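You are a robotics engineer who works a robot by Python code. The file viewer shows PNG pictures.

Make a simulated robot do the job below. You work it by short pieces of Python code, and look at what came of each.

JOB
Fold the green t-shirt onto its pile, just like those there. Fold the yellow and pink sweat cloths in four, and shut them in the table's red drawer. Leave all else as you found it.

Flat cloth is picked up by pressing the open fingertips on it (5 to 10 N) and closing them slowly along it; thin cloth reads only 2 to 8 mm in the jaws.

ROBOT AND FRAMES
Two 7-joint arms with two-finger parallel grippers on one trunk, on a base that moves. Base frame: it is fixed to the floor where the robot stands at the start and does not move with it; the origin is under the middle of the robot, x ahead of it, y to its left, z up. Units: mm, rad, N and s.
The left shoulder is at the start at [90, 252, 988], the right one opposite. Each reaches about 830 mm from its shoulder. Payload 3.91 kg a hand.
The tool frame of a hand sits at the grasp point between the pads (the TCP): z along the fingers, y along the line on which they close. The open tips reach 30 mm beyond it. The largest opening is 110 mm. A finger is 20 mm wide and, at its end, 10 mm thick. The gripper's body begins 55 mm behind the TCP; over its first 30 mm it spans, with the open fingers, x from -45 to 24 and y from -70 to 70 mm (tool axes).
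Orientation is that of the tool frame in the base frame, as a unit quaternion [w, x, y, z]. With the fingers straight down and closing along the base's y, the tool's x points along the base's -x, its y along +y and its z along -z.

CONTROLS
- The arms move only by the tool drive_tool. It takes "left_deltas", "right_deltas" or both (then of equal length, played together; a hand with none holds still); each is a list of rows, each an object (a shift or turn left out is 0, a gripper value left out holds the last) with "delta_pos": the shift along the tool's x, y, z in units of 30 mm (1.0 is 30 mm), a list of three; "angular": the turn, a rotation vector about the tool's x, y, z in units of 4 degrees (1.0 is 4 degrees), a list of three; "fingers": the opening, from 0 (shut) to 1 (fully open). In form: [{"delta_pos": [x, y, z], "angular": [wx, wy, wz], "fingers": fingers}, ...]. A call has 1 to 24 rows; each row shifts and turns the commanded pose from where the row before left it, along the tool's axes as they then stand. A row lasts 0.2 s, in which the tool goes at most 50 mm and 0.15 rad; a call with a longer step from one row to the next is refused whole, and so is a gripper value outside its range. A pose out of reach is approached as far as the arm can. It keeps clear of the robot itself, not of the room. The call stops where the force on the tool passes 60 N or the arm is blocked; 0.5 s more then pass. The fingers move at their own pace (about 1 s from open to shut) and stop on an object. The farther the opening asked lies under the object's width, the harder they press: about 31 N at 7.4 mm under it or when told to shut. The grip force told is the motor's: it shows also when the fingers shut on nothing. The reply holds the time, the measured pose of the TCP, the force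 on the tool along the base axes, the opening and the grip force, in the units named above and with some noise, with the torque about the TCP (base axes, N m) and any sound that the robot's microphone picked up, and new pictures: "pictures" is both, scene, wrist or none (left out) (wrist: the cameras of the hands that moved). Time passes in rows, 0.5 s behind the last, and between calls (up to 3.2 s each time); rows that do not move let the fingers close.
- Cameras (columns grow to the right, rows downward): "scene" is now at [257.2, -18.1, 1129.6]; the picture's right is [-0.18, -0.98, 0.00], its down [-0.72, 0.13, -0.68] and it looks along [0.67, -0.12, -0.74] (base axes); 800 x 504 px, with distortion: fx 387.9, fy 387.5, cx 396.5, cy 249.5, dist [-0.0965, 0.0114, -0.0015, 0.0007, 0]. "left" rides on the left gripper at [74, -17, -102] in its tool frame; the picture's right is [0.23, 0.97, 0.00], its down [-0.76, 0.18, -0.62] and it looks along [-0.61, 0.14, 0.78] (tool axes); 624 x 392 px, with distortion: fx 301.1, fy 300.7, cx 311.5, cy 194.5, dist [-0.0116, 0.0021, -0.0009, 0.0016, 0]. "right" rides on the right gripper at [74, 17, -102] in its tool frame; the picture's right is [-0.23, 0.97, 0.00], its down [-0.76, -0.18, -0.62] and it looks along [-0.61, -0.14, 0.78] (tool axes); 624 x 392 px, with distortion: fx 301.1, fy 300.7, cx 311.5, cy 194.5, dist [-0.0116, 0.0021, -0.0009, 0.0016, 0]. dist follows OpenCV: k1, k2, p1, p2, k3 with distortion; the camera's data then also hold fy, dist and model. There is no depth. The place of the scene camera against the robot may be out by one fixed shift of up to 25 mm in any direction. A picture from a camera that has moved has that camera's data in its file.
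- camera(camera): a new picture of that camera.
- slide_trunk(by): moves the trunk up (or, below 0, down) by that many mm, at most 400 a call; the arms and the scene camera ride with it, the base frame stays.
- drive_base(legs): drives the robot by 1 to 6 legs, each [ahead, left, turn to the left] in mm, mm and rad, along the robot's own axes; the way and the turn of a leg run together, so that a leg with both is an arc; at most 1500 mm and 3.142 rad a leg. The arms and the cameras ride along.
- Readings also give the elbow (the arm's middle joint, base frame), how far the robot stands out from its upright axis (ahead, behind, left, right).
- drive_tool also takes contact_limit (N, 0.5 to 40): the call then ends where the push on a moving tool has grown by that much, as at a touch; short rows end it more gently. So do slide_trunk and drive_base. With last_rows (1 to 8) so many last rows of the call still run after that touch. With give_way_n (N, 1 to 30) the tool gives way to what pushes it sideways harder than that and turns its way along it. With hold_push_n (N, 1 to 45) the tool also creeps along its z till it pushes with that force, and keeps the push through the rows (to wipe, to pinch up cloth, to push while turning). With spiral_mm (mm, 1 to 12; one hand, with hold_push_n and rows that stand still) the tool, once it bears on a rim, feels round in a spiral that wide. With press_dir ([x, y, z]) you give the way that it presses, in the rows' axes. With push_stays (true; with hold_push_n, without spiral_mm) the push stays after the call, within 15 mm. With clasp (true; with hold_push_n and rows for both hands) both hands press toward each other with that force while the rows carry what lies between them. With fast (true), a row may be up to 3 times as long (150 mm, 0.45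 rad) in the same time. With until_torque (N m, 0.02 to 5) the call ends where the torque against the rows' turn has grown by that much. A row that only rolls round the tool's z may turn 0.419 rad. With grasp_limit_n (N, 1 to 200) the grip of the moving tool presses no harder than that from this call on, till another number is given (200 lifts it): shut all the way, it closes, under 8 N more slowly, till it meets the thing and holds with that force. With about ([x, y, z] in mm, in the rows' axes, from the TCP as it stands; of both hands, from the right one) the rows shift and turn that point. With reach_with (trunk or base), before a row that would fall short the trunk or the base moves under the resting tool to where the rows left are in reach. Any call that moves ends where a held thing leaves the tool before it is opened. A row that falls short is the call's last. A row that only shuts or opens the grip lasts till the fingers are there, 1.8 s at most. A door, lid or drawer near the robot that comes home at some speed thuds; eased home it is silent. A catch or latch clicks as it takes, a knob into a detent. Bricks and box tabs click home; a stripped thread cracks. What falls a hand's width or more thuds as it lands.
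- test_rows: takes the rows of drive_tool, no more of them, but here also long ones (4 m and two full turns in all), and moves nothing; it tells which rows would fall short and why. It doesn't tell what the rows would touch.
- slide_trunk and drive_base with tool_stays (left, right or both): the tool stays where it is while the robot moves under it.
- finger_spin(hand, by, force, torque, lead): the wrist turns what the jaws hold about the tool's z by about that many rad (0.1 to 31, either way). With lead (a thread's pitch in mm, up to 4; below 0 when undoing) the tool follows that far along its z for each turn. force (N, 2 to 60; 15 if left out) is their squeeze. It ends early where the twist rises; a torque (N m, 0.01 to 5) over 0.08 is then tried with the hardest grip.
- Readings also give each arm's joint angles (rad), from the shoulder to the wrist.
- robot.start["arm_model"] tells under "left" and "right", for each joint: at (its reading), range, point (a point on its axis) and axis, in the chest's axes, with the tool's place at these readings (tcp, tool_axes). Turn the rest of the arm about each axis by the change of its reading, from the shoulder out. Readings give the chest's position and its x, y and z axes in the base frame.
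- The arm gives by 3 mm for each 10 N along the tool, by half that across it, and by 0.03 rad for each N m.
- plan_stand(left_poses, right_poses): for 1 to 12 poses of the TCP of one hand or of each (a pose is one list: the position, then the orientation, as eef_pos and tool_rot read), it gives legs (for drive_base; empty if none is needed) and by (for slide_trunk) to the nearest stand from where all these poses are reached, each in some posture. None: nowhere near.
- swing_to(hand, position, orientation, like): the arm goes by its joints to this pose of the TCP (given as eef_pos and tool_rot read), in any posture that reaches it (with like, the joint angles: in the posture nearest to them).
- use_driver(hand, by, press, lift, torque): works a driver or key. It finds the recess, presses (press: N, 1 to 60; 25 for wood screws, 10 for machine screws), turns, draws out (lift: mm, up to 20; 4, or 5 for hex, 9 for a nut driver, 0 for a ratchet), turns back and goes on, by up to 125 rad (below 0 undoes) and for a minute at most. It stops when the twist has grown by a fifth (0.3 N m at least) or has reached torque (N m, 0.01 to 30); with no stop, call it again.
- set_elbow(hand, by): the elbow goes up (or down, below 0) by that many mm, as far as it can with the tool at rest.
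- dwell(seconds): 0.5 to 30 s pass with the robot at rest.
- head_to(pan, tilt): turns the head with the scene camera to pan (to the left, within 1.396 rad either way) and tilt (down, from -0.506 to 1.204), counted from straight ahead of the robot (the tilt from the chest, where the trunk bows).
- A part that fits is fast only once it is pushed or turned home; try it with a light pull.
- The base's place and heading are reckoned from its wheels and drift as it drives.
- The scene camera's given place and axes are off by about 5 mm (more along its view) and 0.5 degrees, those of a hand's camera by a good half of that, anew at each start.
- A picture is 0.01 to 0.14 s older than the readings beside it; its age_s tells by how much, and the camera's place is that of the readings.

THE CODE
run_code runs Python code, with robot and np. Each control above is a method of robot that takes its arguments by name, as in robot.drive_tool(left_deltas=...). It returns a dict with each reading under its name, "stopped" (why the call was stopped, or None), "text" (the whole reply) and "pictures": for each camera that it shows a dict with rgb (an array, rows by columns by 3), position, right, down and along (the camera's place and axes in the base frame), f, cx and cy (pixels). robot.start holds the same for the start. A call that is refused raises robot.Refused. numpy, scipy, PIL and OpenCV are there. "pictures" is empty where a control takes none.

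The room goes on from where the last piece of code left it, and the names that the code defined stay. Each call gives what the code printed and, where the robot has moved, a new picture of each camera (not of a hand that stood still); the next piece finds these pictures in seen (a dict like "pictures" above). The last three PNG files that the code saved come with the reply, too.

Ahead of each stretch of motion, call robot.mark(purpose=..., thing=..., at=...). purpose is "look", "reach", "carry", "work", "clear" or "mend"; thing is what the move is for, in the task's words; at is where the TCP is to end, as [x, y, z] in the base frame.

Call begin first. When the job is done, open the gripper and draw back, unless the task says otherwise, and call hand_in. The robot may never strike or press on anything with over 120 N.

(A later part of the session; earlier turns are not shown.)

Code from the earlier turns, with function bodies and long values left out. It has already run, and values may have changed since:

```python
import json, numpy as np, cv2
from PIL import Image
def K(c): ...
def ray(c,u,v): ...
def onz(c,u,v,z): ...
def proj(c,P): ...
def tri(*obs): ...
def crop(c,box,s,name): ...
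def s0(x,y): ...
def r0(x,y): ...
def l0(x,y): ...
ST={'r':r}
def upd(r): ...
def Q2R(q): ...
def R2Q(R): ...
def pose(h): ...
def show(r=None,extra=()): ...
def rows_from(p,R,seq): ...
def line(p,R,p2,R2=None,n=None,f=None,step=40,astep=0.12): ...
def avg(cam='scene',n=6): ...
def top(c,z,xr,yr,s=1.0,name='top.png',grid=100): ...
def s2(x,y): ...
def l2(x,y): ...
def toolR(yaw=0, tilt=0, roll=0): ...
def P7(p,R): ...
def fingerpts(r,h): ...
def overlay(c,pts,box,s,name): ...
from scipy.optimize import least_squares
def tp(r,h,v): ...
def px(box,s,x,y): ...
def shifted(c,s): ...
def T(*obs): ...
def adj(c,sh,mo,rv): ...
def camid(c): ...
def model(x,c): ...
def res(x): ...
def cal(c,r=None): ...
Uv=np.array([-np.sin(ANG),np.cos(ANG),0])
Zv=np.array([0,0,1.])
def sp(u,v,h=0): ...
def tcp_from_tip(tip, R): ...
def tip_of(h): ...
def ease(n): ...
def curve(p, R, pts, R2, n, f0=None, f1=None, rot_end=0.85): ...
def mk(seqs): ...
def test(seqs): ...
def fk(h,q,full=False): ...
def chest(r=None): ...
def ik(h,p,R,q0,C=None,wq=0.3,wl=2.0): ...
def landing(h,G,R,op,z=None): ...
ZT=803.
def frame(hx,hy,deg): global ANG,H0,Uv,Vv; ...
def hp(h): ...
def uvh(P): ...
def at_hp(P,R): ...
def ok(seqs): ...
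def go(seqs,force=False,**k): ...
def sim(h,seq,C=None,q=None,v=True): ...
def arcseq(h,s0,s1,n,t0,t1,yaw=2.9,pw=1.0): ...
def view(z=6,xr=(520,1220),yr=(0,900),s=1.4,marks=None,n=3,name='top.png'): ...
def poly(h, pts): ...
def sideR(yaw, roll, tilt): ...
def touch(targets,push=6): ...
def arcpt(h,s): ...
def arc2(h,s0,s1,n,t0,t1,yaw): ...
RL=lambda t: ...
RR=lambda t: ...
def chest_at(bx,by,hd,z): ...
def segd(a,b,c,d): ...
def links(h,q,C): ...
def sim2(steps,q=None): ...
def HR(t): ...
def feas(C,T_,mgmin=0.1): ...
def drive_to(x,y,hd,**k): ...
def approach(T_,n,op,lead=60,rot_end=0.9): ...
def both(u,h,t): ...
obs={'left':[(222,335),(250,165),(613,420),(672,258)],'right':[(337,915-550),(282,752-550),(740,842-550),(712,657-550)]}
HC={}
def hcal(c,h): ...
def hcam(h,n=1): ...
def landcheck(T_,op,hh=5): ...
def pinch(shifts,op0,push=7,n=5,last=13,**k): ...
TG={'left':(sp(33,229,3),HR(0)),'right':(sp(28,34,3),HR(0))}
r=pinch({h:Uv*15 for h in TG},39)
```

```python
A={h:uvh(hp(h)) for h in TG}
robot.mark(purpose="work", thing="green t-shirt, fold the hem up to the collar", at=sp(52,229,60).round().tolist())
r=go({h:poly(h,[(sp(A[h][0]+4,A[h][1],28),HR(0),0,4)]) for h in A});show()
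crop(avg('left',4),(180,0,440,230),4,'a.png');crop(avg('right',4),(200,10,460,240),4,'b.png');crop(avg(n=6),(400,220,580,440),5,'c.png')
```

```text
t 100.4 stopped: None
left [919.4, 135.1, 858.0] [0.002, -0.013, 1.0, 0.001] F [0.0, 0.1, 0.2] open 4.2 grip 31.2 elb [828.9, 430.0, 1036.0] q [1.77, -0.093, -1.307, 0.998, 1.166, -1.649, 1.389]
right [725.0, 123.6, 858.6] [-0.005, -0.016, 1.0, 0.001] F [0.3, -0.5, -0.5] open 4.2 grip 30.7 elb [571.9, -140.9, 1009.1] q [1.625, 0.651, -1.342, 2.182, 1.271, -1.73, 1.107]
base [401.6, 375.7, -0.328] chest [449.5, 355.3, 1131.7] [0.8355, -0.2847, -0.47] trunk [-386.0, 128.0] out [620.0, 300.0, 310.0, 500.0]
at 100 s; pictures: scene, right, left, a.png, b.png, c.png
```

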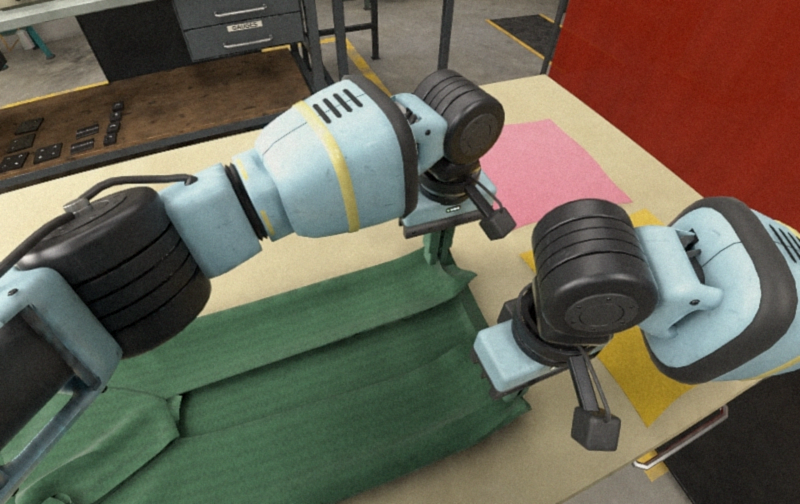

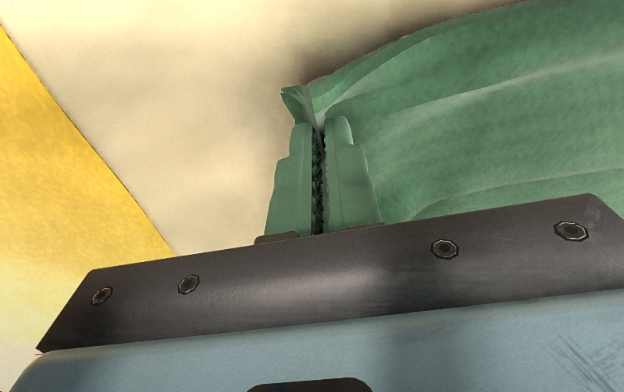

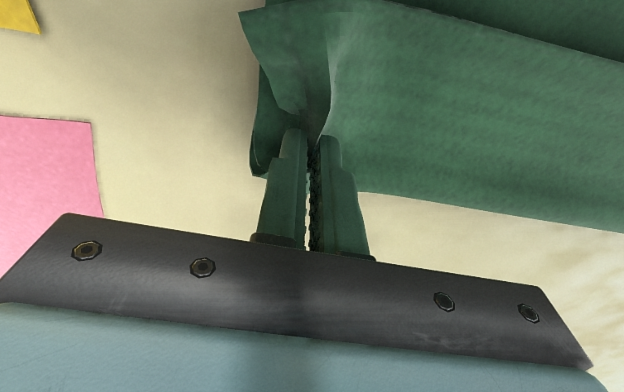

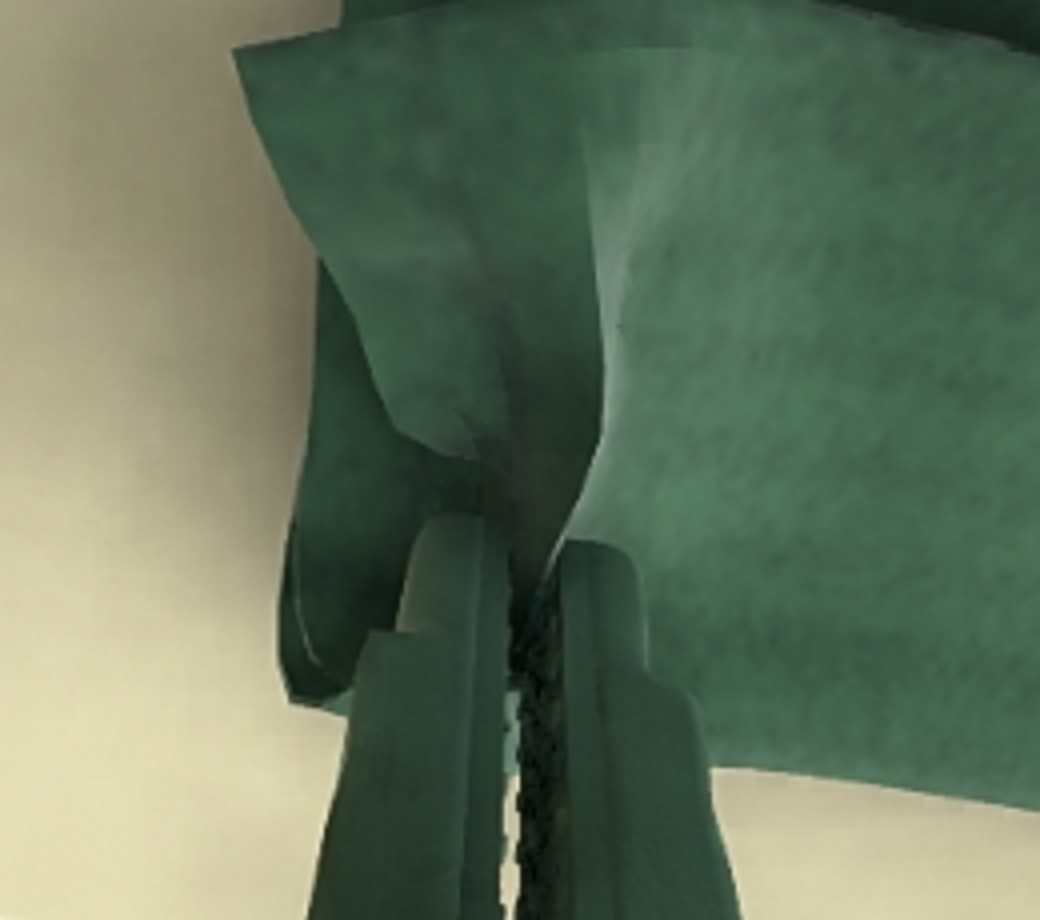

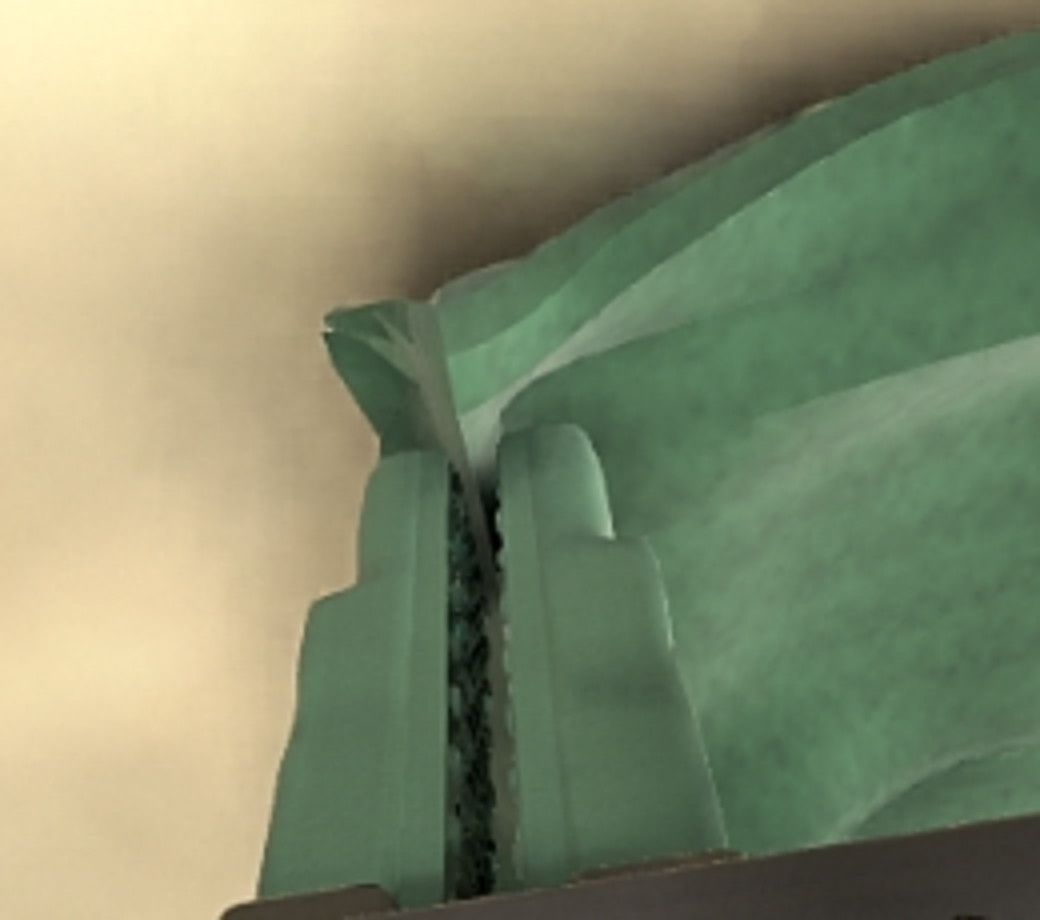

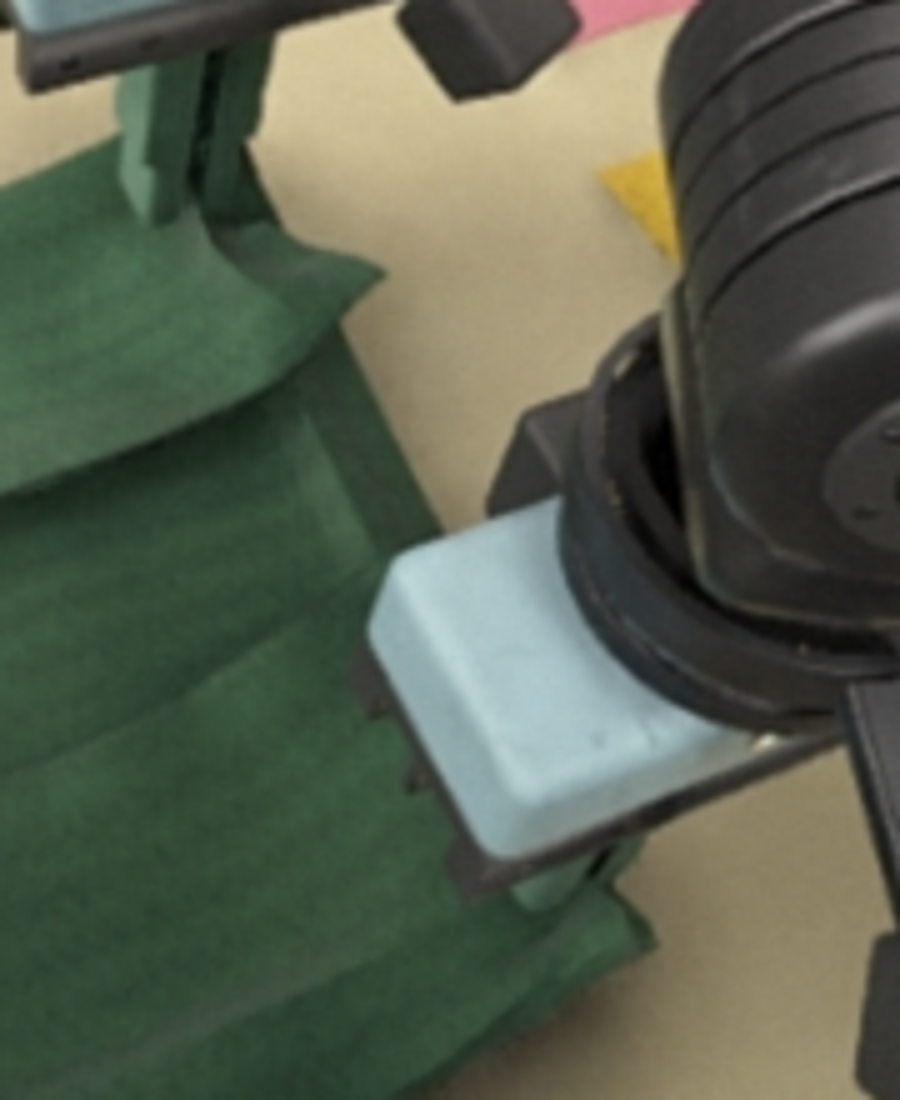

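```python
c=hcam('left');print([uvh(onz(c,u,v,806)).round(1) for u,v in((265,3),(259,75),(251,150))])
robot.mark(purpose="mend", thing="green t-shirt, grip the far hem corner anew with all layers", at=sp(25,229,45).round().tolist())
r=go({'left':poly('left',[(sp(48,229,5.5),HR(0),0,3),(sp(33,229,5.5),HR(0),39/110,4),(sp(30,229,20),HR(0),0.48,3)])});show()
c=hcam('left',3);crop(c,(180,0,440,230),4,'b.png')
landcheck({'left':(sp(26,229,3),HR(0))},52,3)
```

```text
[array([ 21.4, 174.9,   3. ]), array([ 22.6, 206. ,   3. ]), array([ 23.2, 249.8,   3. ])]
t 102.7 stopped: None
left [919.6, 111.6, 852.1] [-0.001, -0.018, 1.0, 0.002] F [0.3, 0.1, 0.0] open 53.0 grip 0.0 elb [810.9, 400.0, 1040.9] q [1.78, -0.197, -1.299, 0.822, 1.148, -1.618, 1.335]
right [725.1, 123.5, 858.4] [-0.004, -0.016, 1.0, 0.001] F [0.0, 0.0, -0.1] open 4.2 grip 31.6 elb [571.9, -140.9, 1009.1] q [1.623, 0.651, -1.342, 2.18, 1.269, -1.73, 1.107]
base [401.6, 375.7, -0.328] chest [449.5, 355.4, 1131.8] [0.8355, -0.2847, -0.4699] trunk [-386.0, 128.0] out [630.0, 300.0, 320.0, 500.0]
at 103 s; pictures: scene, left, b.png, a.png
```

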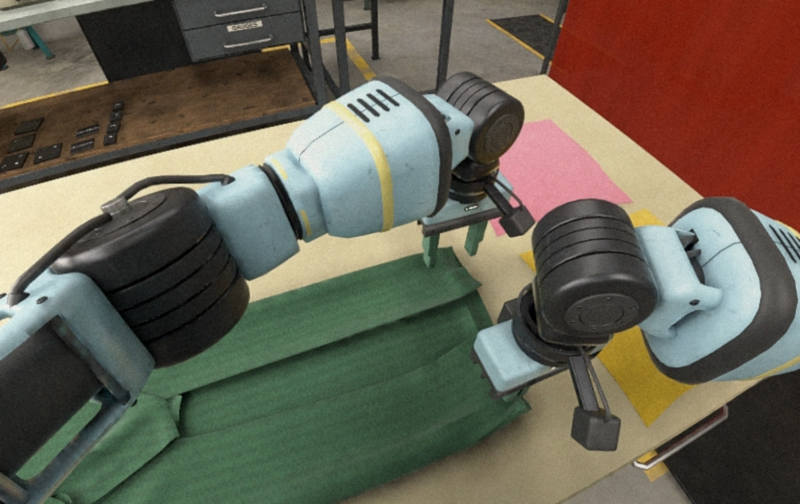

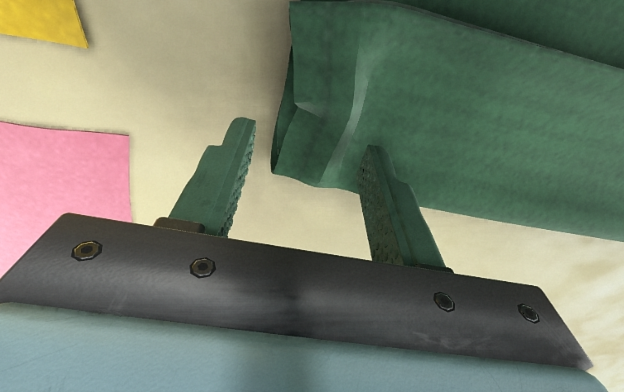

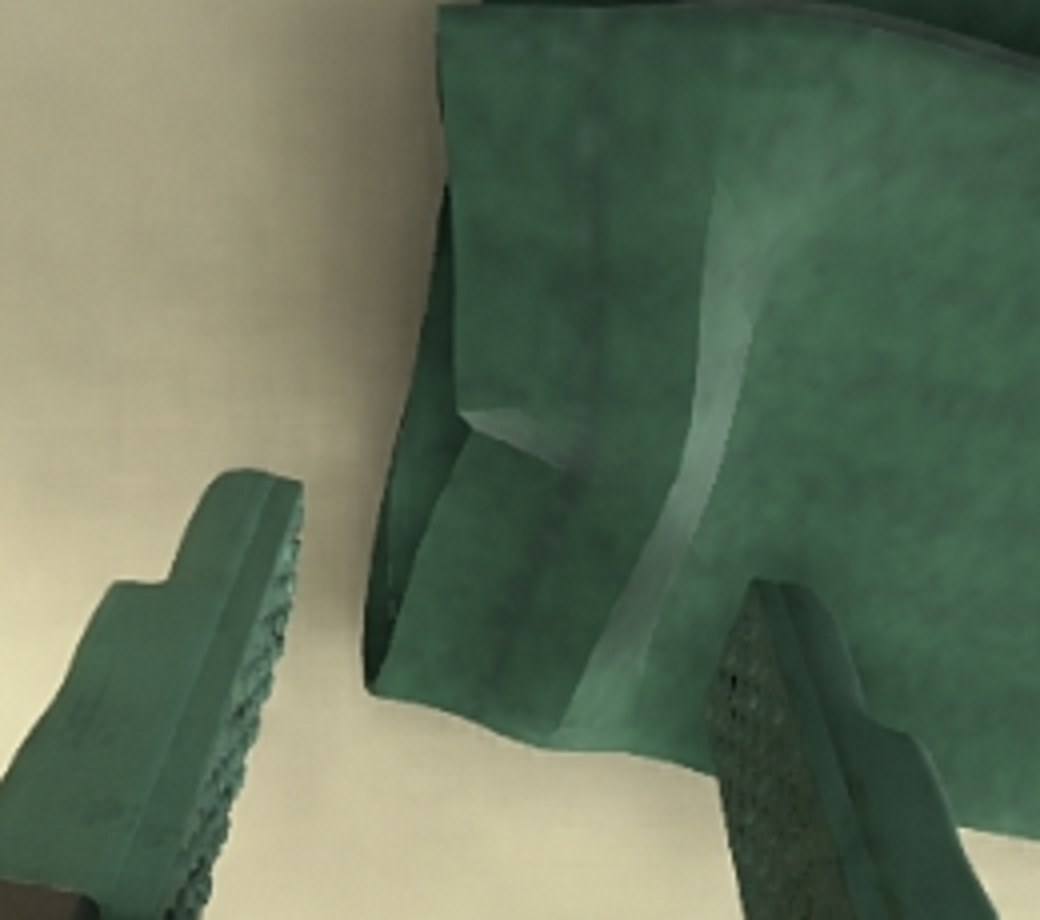

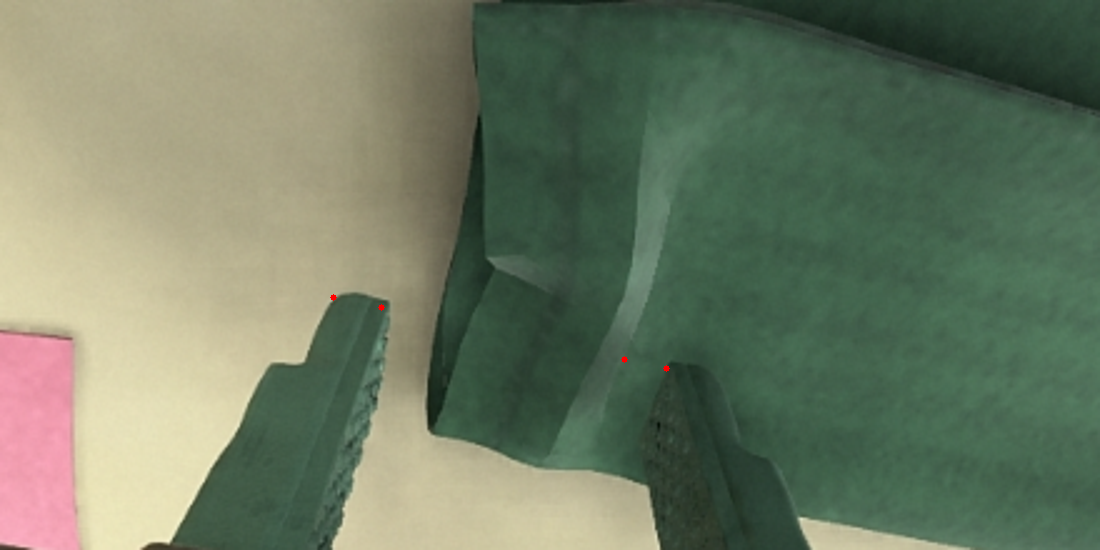

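```python
r=touch({'left':(sp(34,229,2),HR(4.5))},7)
r=pinch({'left':Uv*21},53,n=7);show()
crop(avg('left',4),(180,0,440,230),4,'a.png')
```

```text
{'left': (array([ 33.5, 229.4,   1.1]), [-0.2, 2.3, 6.5])}
t 108.0 stopped: None
left [918.9, 133.8, 834.7] [-0.002, -0.014, 0.999, 0.036] F [-0.3, -2.2, 7.3] open 7.2 grip 14.5 elb [814.9, 410.0, 1029.9] q [1.747, -0.162, -1.318, 0.864, 1.127, -1.662, 1.337]
right [724.7, 123.5, 858.5] [-0.004, -0.016, 1.0, 0.001] F [0.1, -0.1, -0.4] open 4.2 grip 30.3 elb [571.9, -140.9, 1009.1] q [1.623, 0.651, -1.342, 2.18, 1.269, -1.73, 1.107]
base [401.5, 375.7, -0.328] chest [449.0, 355.4, 1131.8] [0.8358, -0.2847, -0.4695] trunk [-386.0, 128.0] out [620.0, 300.0, 320.0, 500.0]
at 108 s; pictures: scene, left, a.png
```

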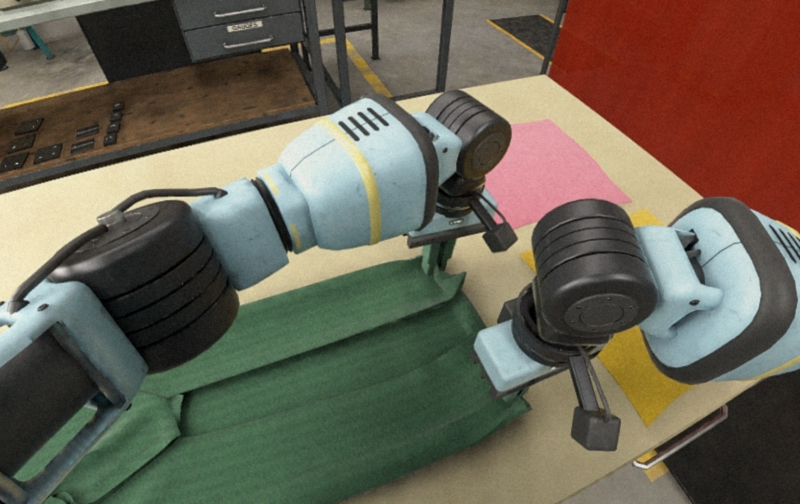

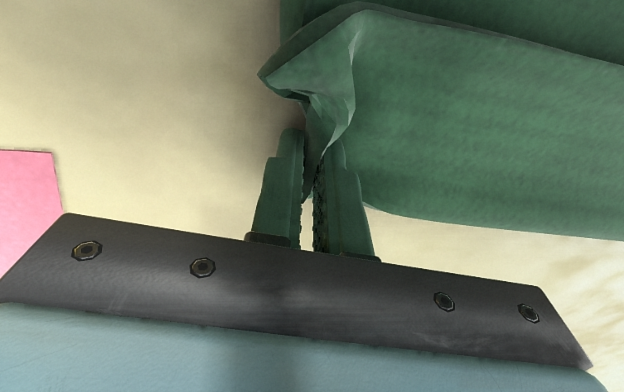

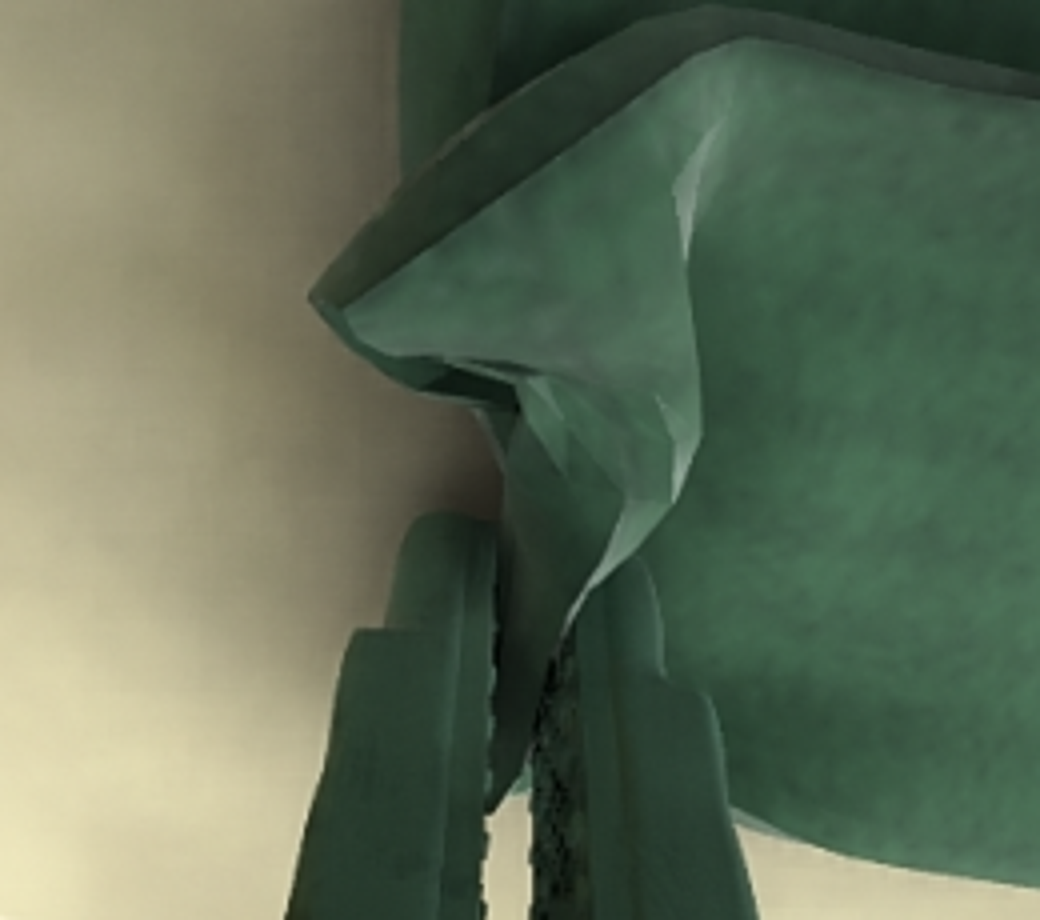

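```python
robot.mark(purpose="work", thing="green t-shirt, fold the hem up to the collar", at=sp(640,229,62).round().tolist())
seqs={}
for h,u,v in(('left',128,230),('right',122,33)):
    p,R=pose(h);e=at_hp(sp(u,v,150),HR(0))
    seqs[h]=curve(p,R,[p+Uv*12+Zv*70,e],HR(0),9,None,0.0)
r=go(seqs);show()
Image.fromarray(robot.camera(camera='scene')['pictures']['scene']['rgb']).save('a.png')
assert r['left_opening']>2 and r['right_opening']>2
```

```text
t 110.3 stopped: None
left [917.8, 210.5, 980.1] [0.001, -0.017, 1.0, 0.003] F [0.0, -0.2, -0.2] open 7.0 grip 13.4 elb [872.0, 508.0, 1107.0] q [1.995, 0.173, -1.323, 1.382, 1.457, -1.794, 1.55]
right [721.6, 197.8, 983.0] [-0.001, -0.016, 1.0, 0.002] F [0.2, 0.1, -0.2] open 4.2 grip 30.9 elb [647.0, -96.0, 1114.0] q [2.018, 0.429, -1.356, 2.173, 1.653, -1.752, 1.389]
base [401.6, 375.8, -0.328] chest [449.4, 355.1, 1130.9] [0.8351, -0.2845, -0.4709] trunk [-386.0, 128.0] out [590.0, 300.0, 350.0, 430.0]
at 110 s; pictures: scene, right, left, a.png
```

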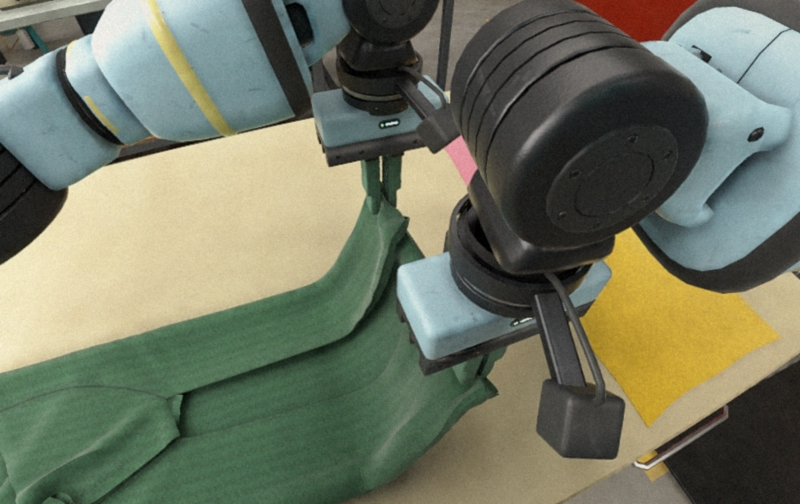

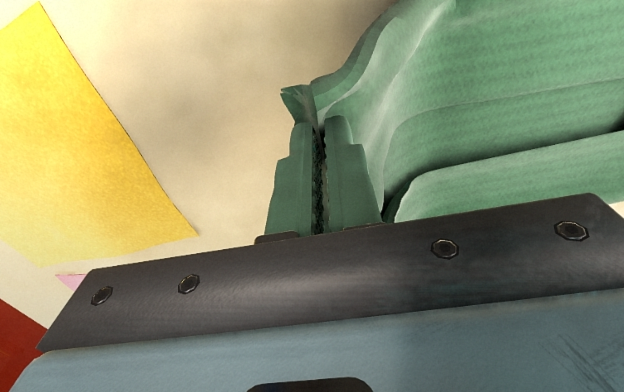

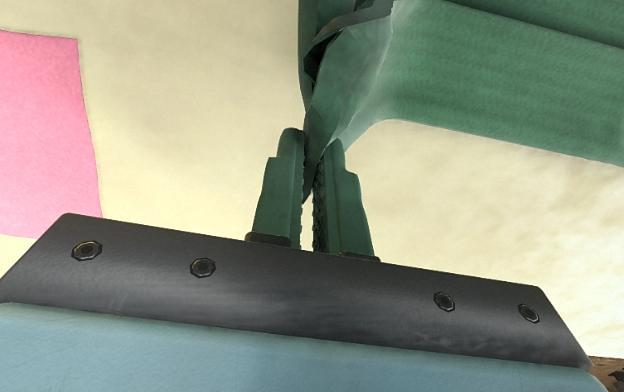

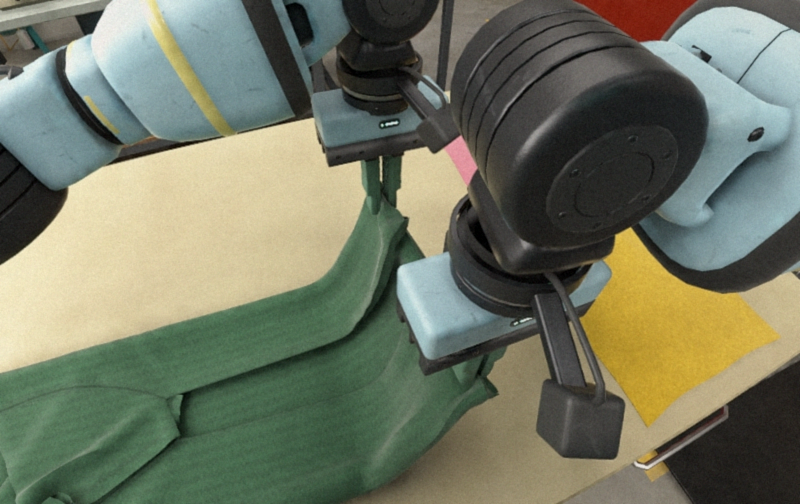

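```python
b=np.array(ST['r']['robot x, y, heading']);t=b[:2]+Uv[:2]*415
r=drive_to(t[0],t[1],b[2]);show();print({h:uvh(hp(h)).round() for h in A})
c=view(z=6,xr=(600,1050),yr=(250,900),s=1.8,marks=[sp(-20,0),sp(720,0),sp(-20,264),sp(720,264),sp(348,-20),sp(348,290),sp(686,-20),sp(686,290)])
```

```text
t 115.4 stopped: None
left [908.2, 629.3, 979.5] [0.001, -0.017, 1.0, 0.003] F [0.0, -0.1, 0.1] open 7.0 grip 14.0 elb [862.0, 926.9, 1105.9] q [1.993, 0.173, -1.325, 1.381, 1.457, -1.794, 1.548]
right [711.3, 616.6, 982.6] [-0.002, -0.015, 1.0, 0.001] F [-0.1, -0.3, -0.3] open 4.2 grip 31.0 elb [636.0, 322.0, 1113.8] q [2.018, 0.429, -1.358, 2.173, 1.653, -1.752, 1.388]
base [390.4, 793.0, -0.33] chest [439.6, 774.8, 1131.1] [0.8348, -0.2856, -0.4707] trunk [-386.0, 129.0] out [590.0, 300.0, 350.0, 430.0]
{'left': array([547., 234., 147.]), 'right': array([541.,  36., 150.])}
at 115 s; pictures: scene, right, left, top.png
```

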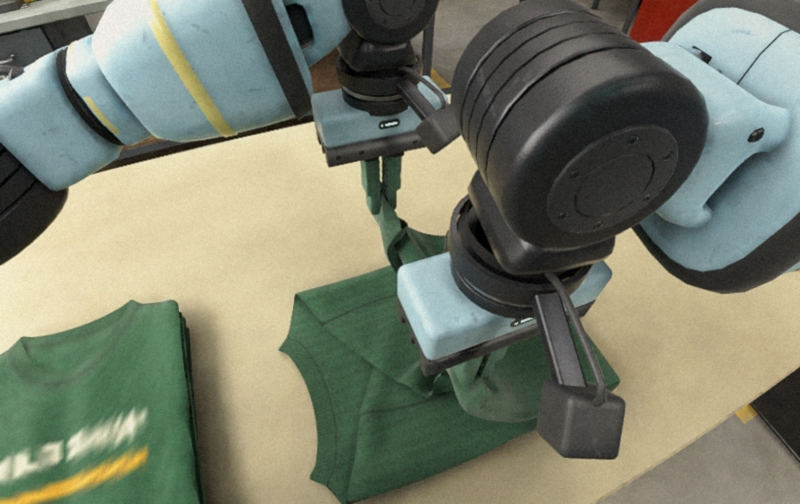

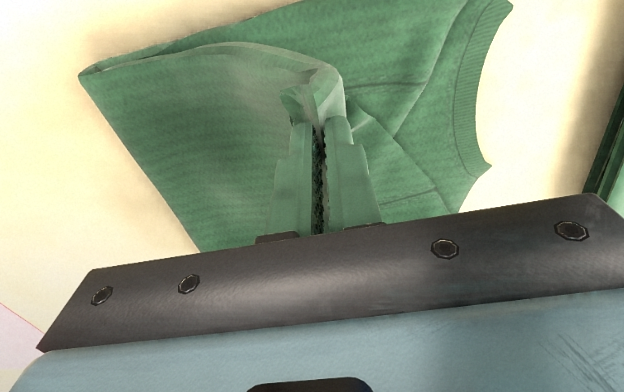

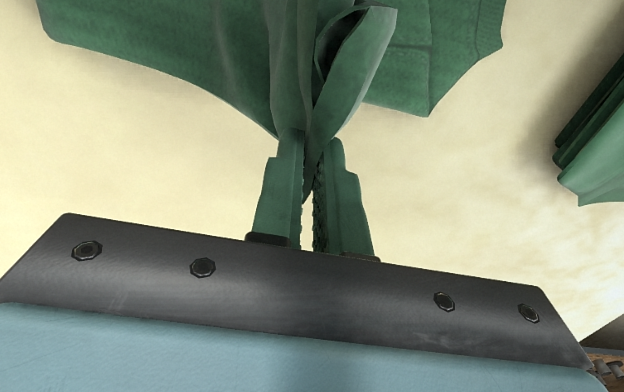

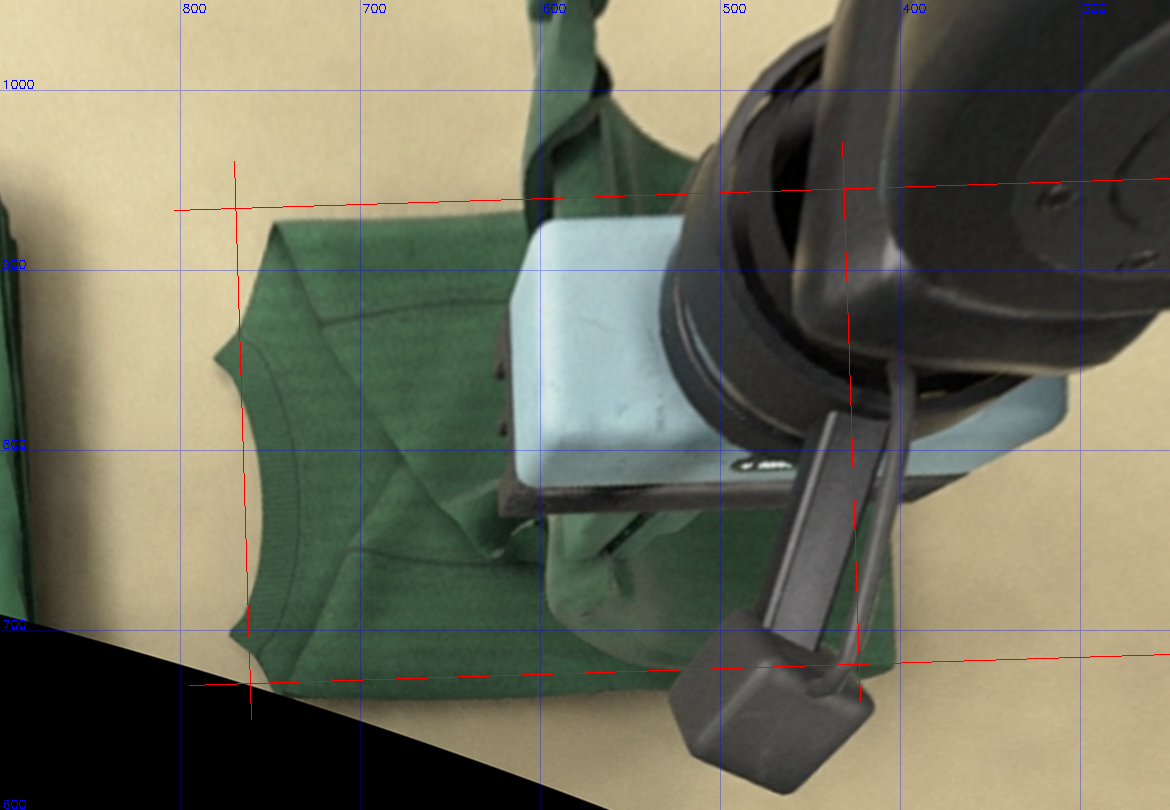

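```python
cl=hcam('left');cr=hcam('right')
for n,cc,u,v,z in(('fold near',cr,79,76,811),('collar near',cr,513,8,805),('collar far',cr,492,166,805),('near side',cr,285,7,808),('fold far',cl,46,35,811),('shoulder far',cl,429,117,807),('collar far',cl,503,47,805),('far side',cl,365,103,808)):
    print(n,uvh(onz(cc,u,v,z)).round())
```

```text
fold near [329.  -1.   8.]
collar near [701.  34.   2.]
collar far [705. 190.   2.]
near side [524.  -8.   5.]
fold far [333. 257.   8.]
shoulder far [672. 252.   4.]
collar far [704. 181.   2.]
far side [606. 253.   5.]
at 115 s; pictures: none, as the robot has not moved
```

```python
seqs={'left':poly('left',[(sp(588,225,95),HR(-16),0,4),(sp(629,222,33),HR(-34),0,5)]),
      'right':poly('right',[(sp(588,28,95),HR(-15),0,4),(sp(634,25,32),HR(-30),0,5)])}
r=go(seqs);show()
c=view(z=12,xr=(600,1050),yr=(250,900),s=1.8,marks=[sp(-20,-8),sp(720,-8),sp(-20,256),sp(720,256),sp(352,-20),sp(352,290),sp(690,-20),sp(690,290)])
```

```text
t 117.6 stopped: None
left [893.9, 727.3, 861.3] [0.005, -0.016, 0.955, -0.295] F [-0.2, -0.1, 0.5] open 6.8 grip 12.6 elb [819.1, 1134.1, 994.1] q [1.499, 0.766, -1.197, 1.962, 1.262, -1.091, 1.447]
right [696.0, 724.0, 860.6] [0.006, -0.013, 0.966, -0.259] F [-0.6, 0.3, -1.5] open 4.0 grip 31.4 elb [708.9, 526.9, 1124.9] q [2.098, -0.236, -1.888, 1.82, 1.587, -1.766, 1.698]
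base [390.4, 793.2, -0.33] chest [439.5, 774.5, 1131.6] [0.8351, -0.2856, -0.4702] trunk [-386.0, 129.0] out [530.0, 300.0, 540.0, 320.0]
at 118 s; pictures: scene, right, left, top.png
```

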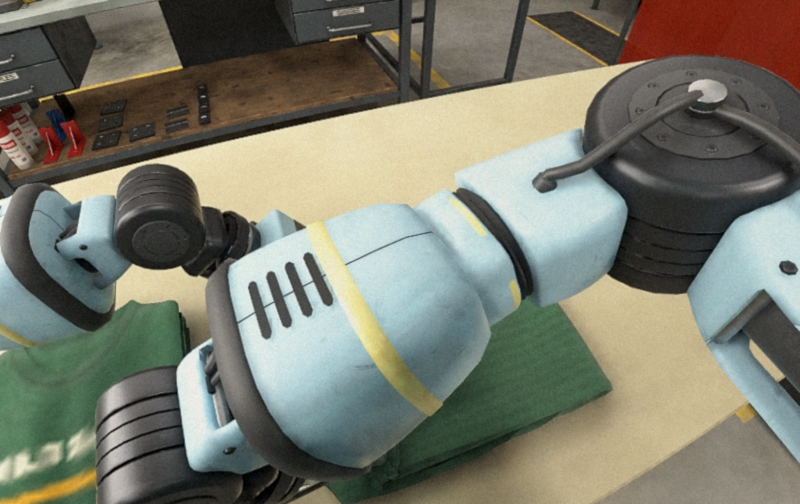

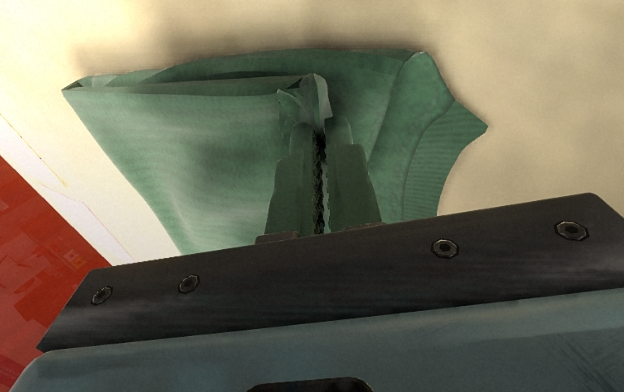

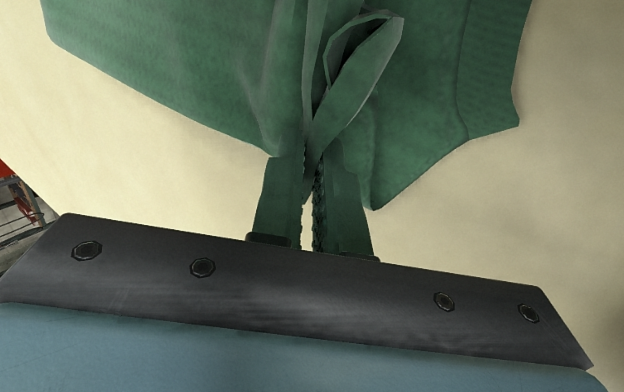

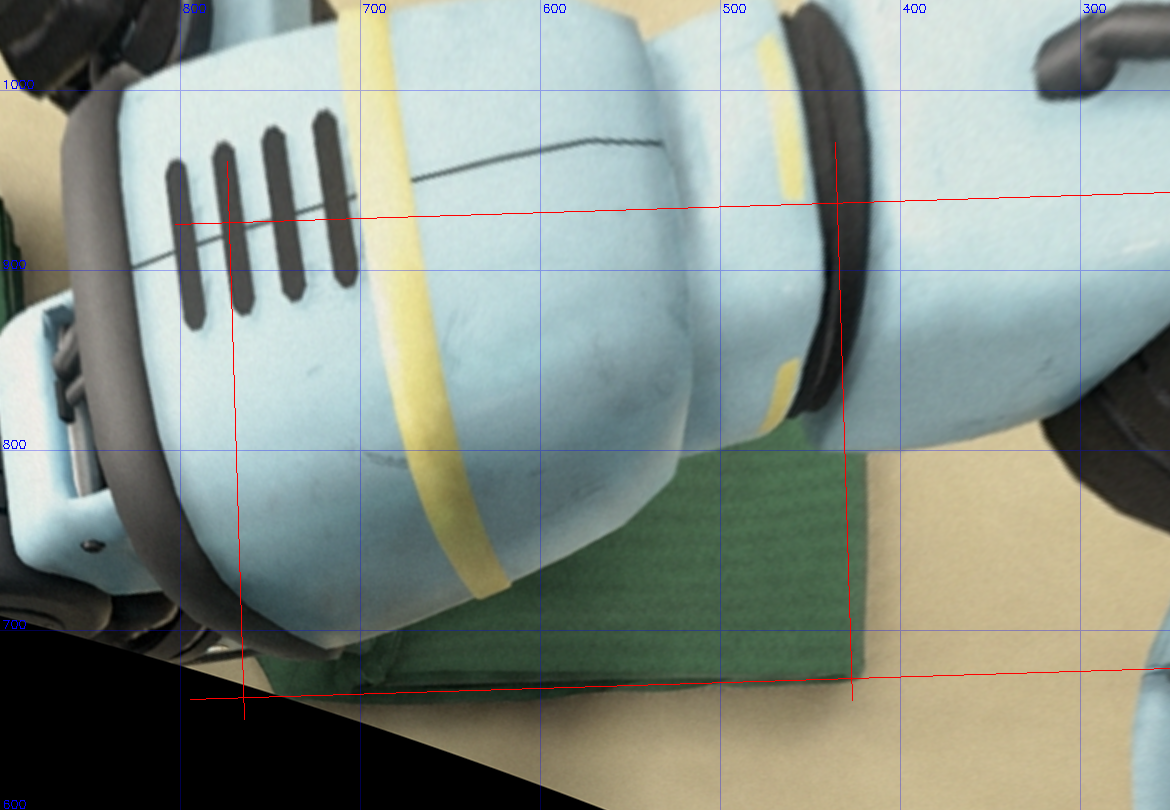

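```python
robot.mark(purpose="clear", thing="green t-shirt, let go of the hem", at=sp(690,222,130).round().tolist())
seqs={'left':poly('left',[(sp(647,222,31),HR(-36),0,2),(sp(650,222,33),HR(-36),0.28,3),(sp(690,222,48),HR(-26),0.28,4),(sp(700,222,100),HR(-8),0.35,4)]),
      'right':poly('right',[(sp(651,23,30),HR(-30),0,2),(sp(654,23,32),HR(-29),0.28,3),(sp(692,23,47),HR(-18),0.28,4),(sp(700,23,100),HR(-5),0.35,4)])}
r=go(seqs);show()
```

```text
t 121.5 stopped: None
left [891.6, 785.4, 933.0] [0.001, -0.014, 0.998, -0.069] F [0.2, 0.2, 0.4] open 39.1 grip 0.0 elb [849.0, 1111.1, 1059.9] q [1.792, 0.724, -1.241, 1.972, 1.443, -1.648, 1.559]
right [693.4, 778.4, 932.9] [-0.002, -0.016, 0.999, -0.044] F [-0.4, -0.2, -0.5] open 39.0 grip 0.0 elb [706.0, 487.0, 1119.9] q [2.054, -0.11, -1.566, 1.929, 1.581, -1.665, 1.677]
base [390.4, 793.2, -0.33] chest [439.6, 774.5, 1131.1] [0.8347, -0.2855, -0.4709] trunk [-386.0, 129.0] out [520.0, 300.0, 520.0, 310.0]
at 122 s; pictures: scene, right, left
```

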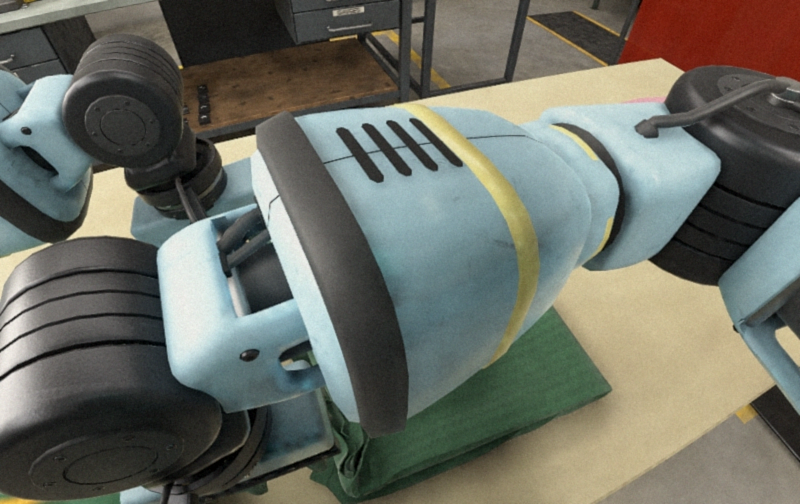

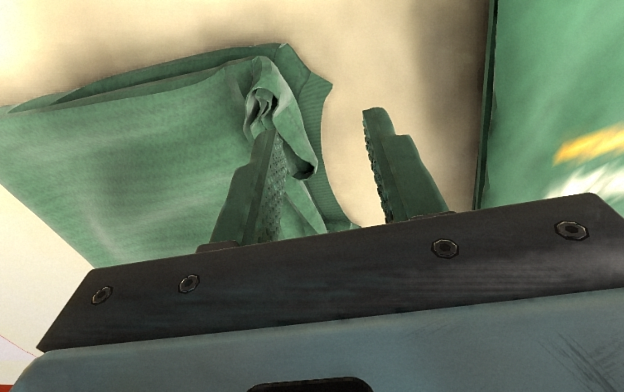

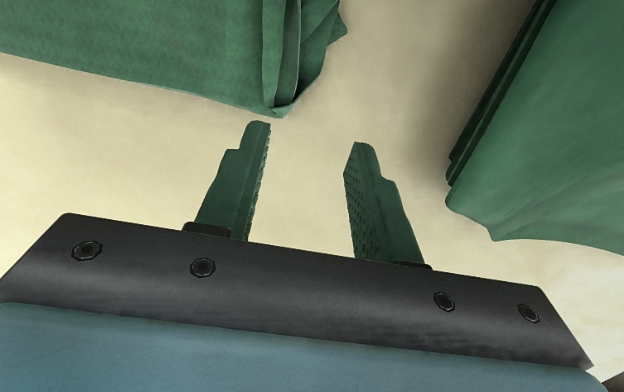

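```python
L8=hcam('left',4);R8=hcam('right',4);S8=cal(avg(n=5))
crop(L8,(200,0,400,140),5,'a.png');crop(R8,(190,30,400,250),4.5,'b.png');crop(S8,(290,380,450,504),6,'c.png')
```

```text
at 122 s; pictures: a.png, b.png, c.png
```

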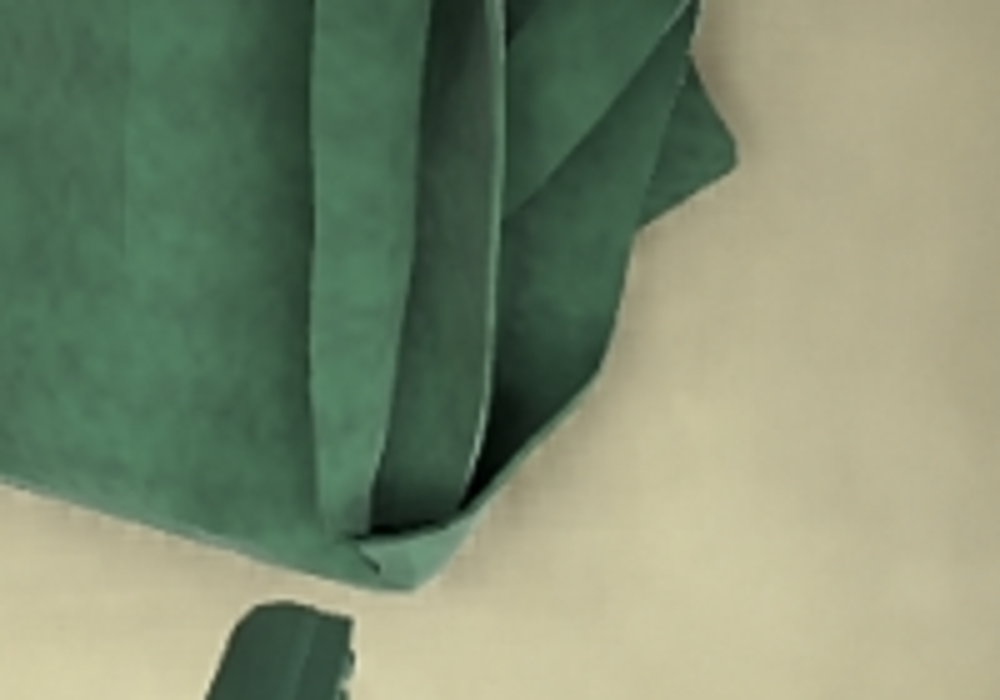

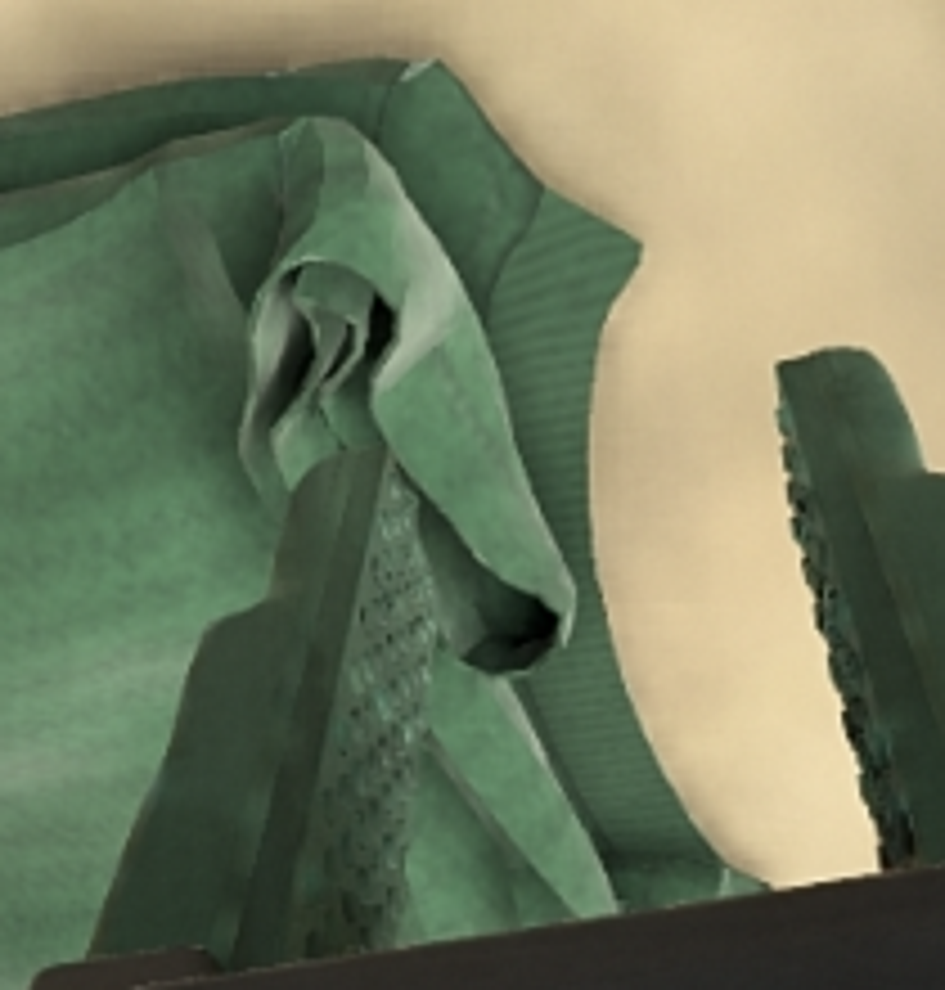

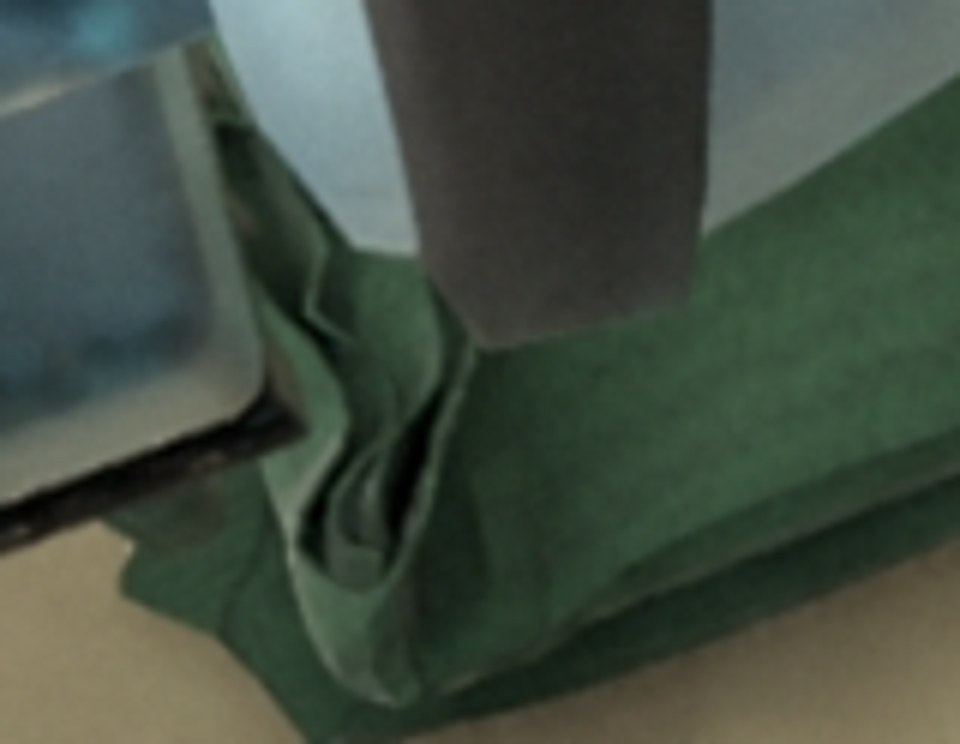

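```python
def tu(*o):
    P,e=tri(*o);return uvh(P).round(),e
print('near top',tu((R8,256.2,87.7),(S8,349.5,477.8)))
print('near base',tu((R8,190+305/4.5,30+118/4.5),(S8,290+405/6,380+703/6)))
print('collar near',tu((R8,190+641/4.5,30+245/4.5),(S8,290+123/6,380+588/6)))
for z in(815,830,845): print(z,[uvh(onz(L8,u,v,z)).round() for u,v in((271.5,107.5),(282,118),(262,40),(300,30),(325,45))],uvh(onz(R8,310,172,z)).round())
```

```text
near top (array([657.,   8.,  46.]), [0.8, 0.8])
near base (array([656.,  -6.,  21.]), [1.9, 1.9])
collar near (array([699.,  31.,  -4.]), [2.3, 2.3])
815 [array([662., 245.,  12.]), array([672., 251.,  12.]), array([649., 199.,  12.]), array([673., 187.,  12.]), array([691., 191.,  12.])] [667. 101.  12.]
830 [array([665., 238.,  27.]), array([674., 244.,  27.]), array([652., 196.,  27.]), array([675., 184.,  27.]), array([692., 188.,  27.])] [671.  91.  27.]
845 [array([668., 231.,  42.]), array([676., 237.,  42.]), array([656., 192.,  42.]), array([677., 181.,  42.]), array([693., 185.,  42.])] [675.  81.  42.]
at 122 s; pictures: none, as the robot has not moved
```

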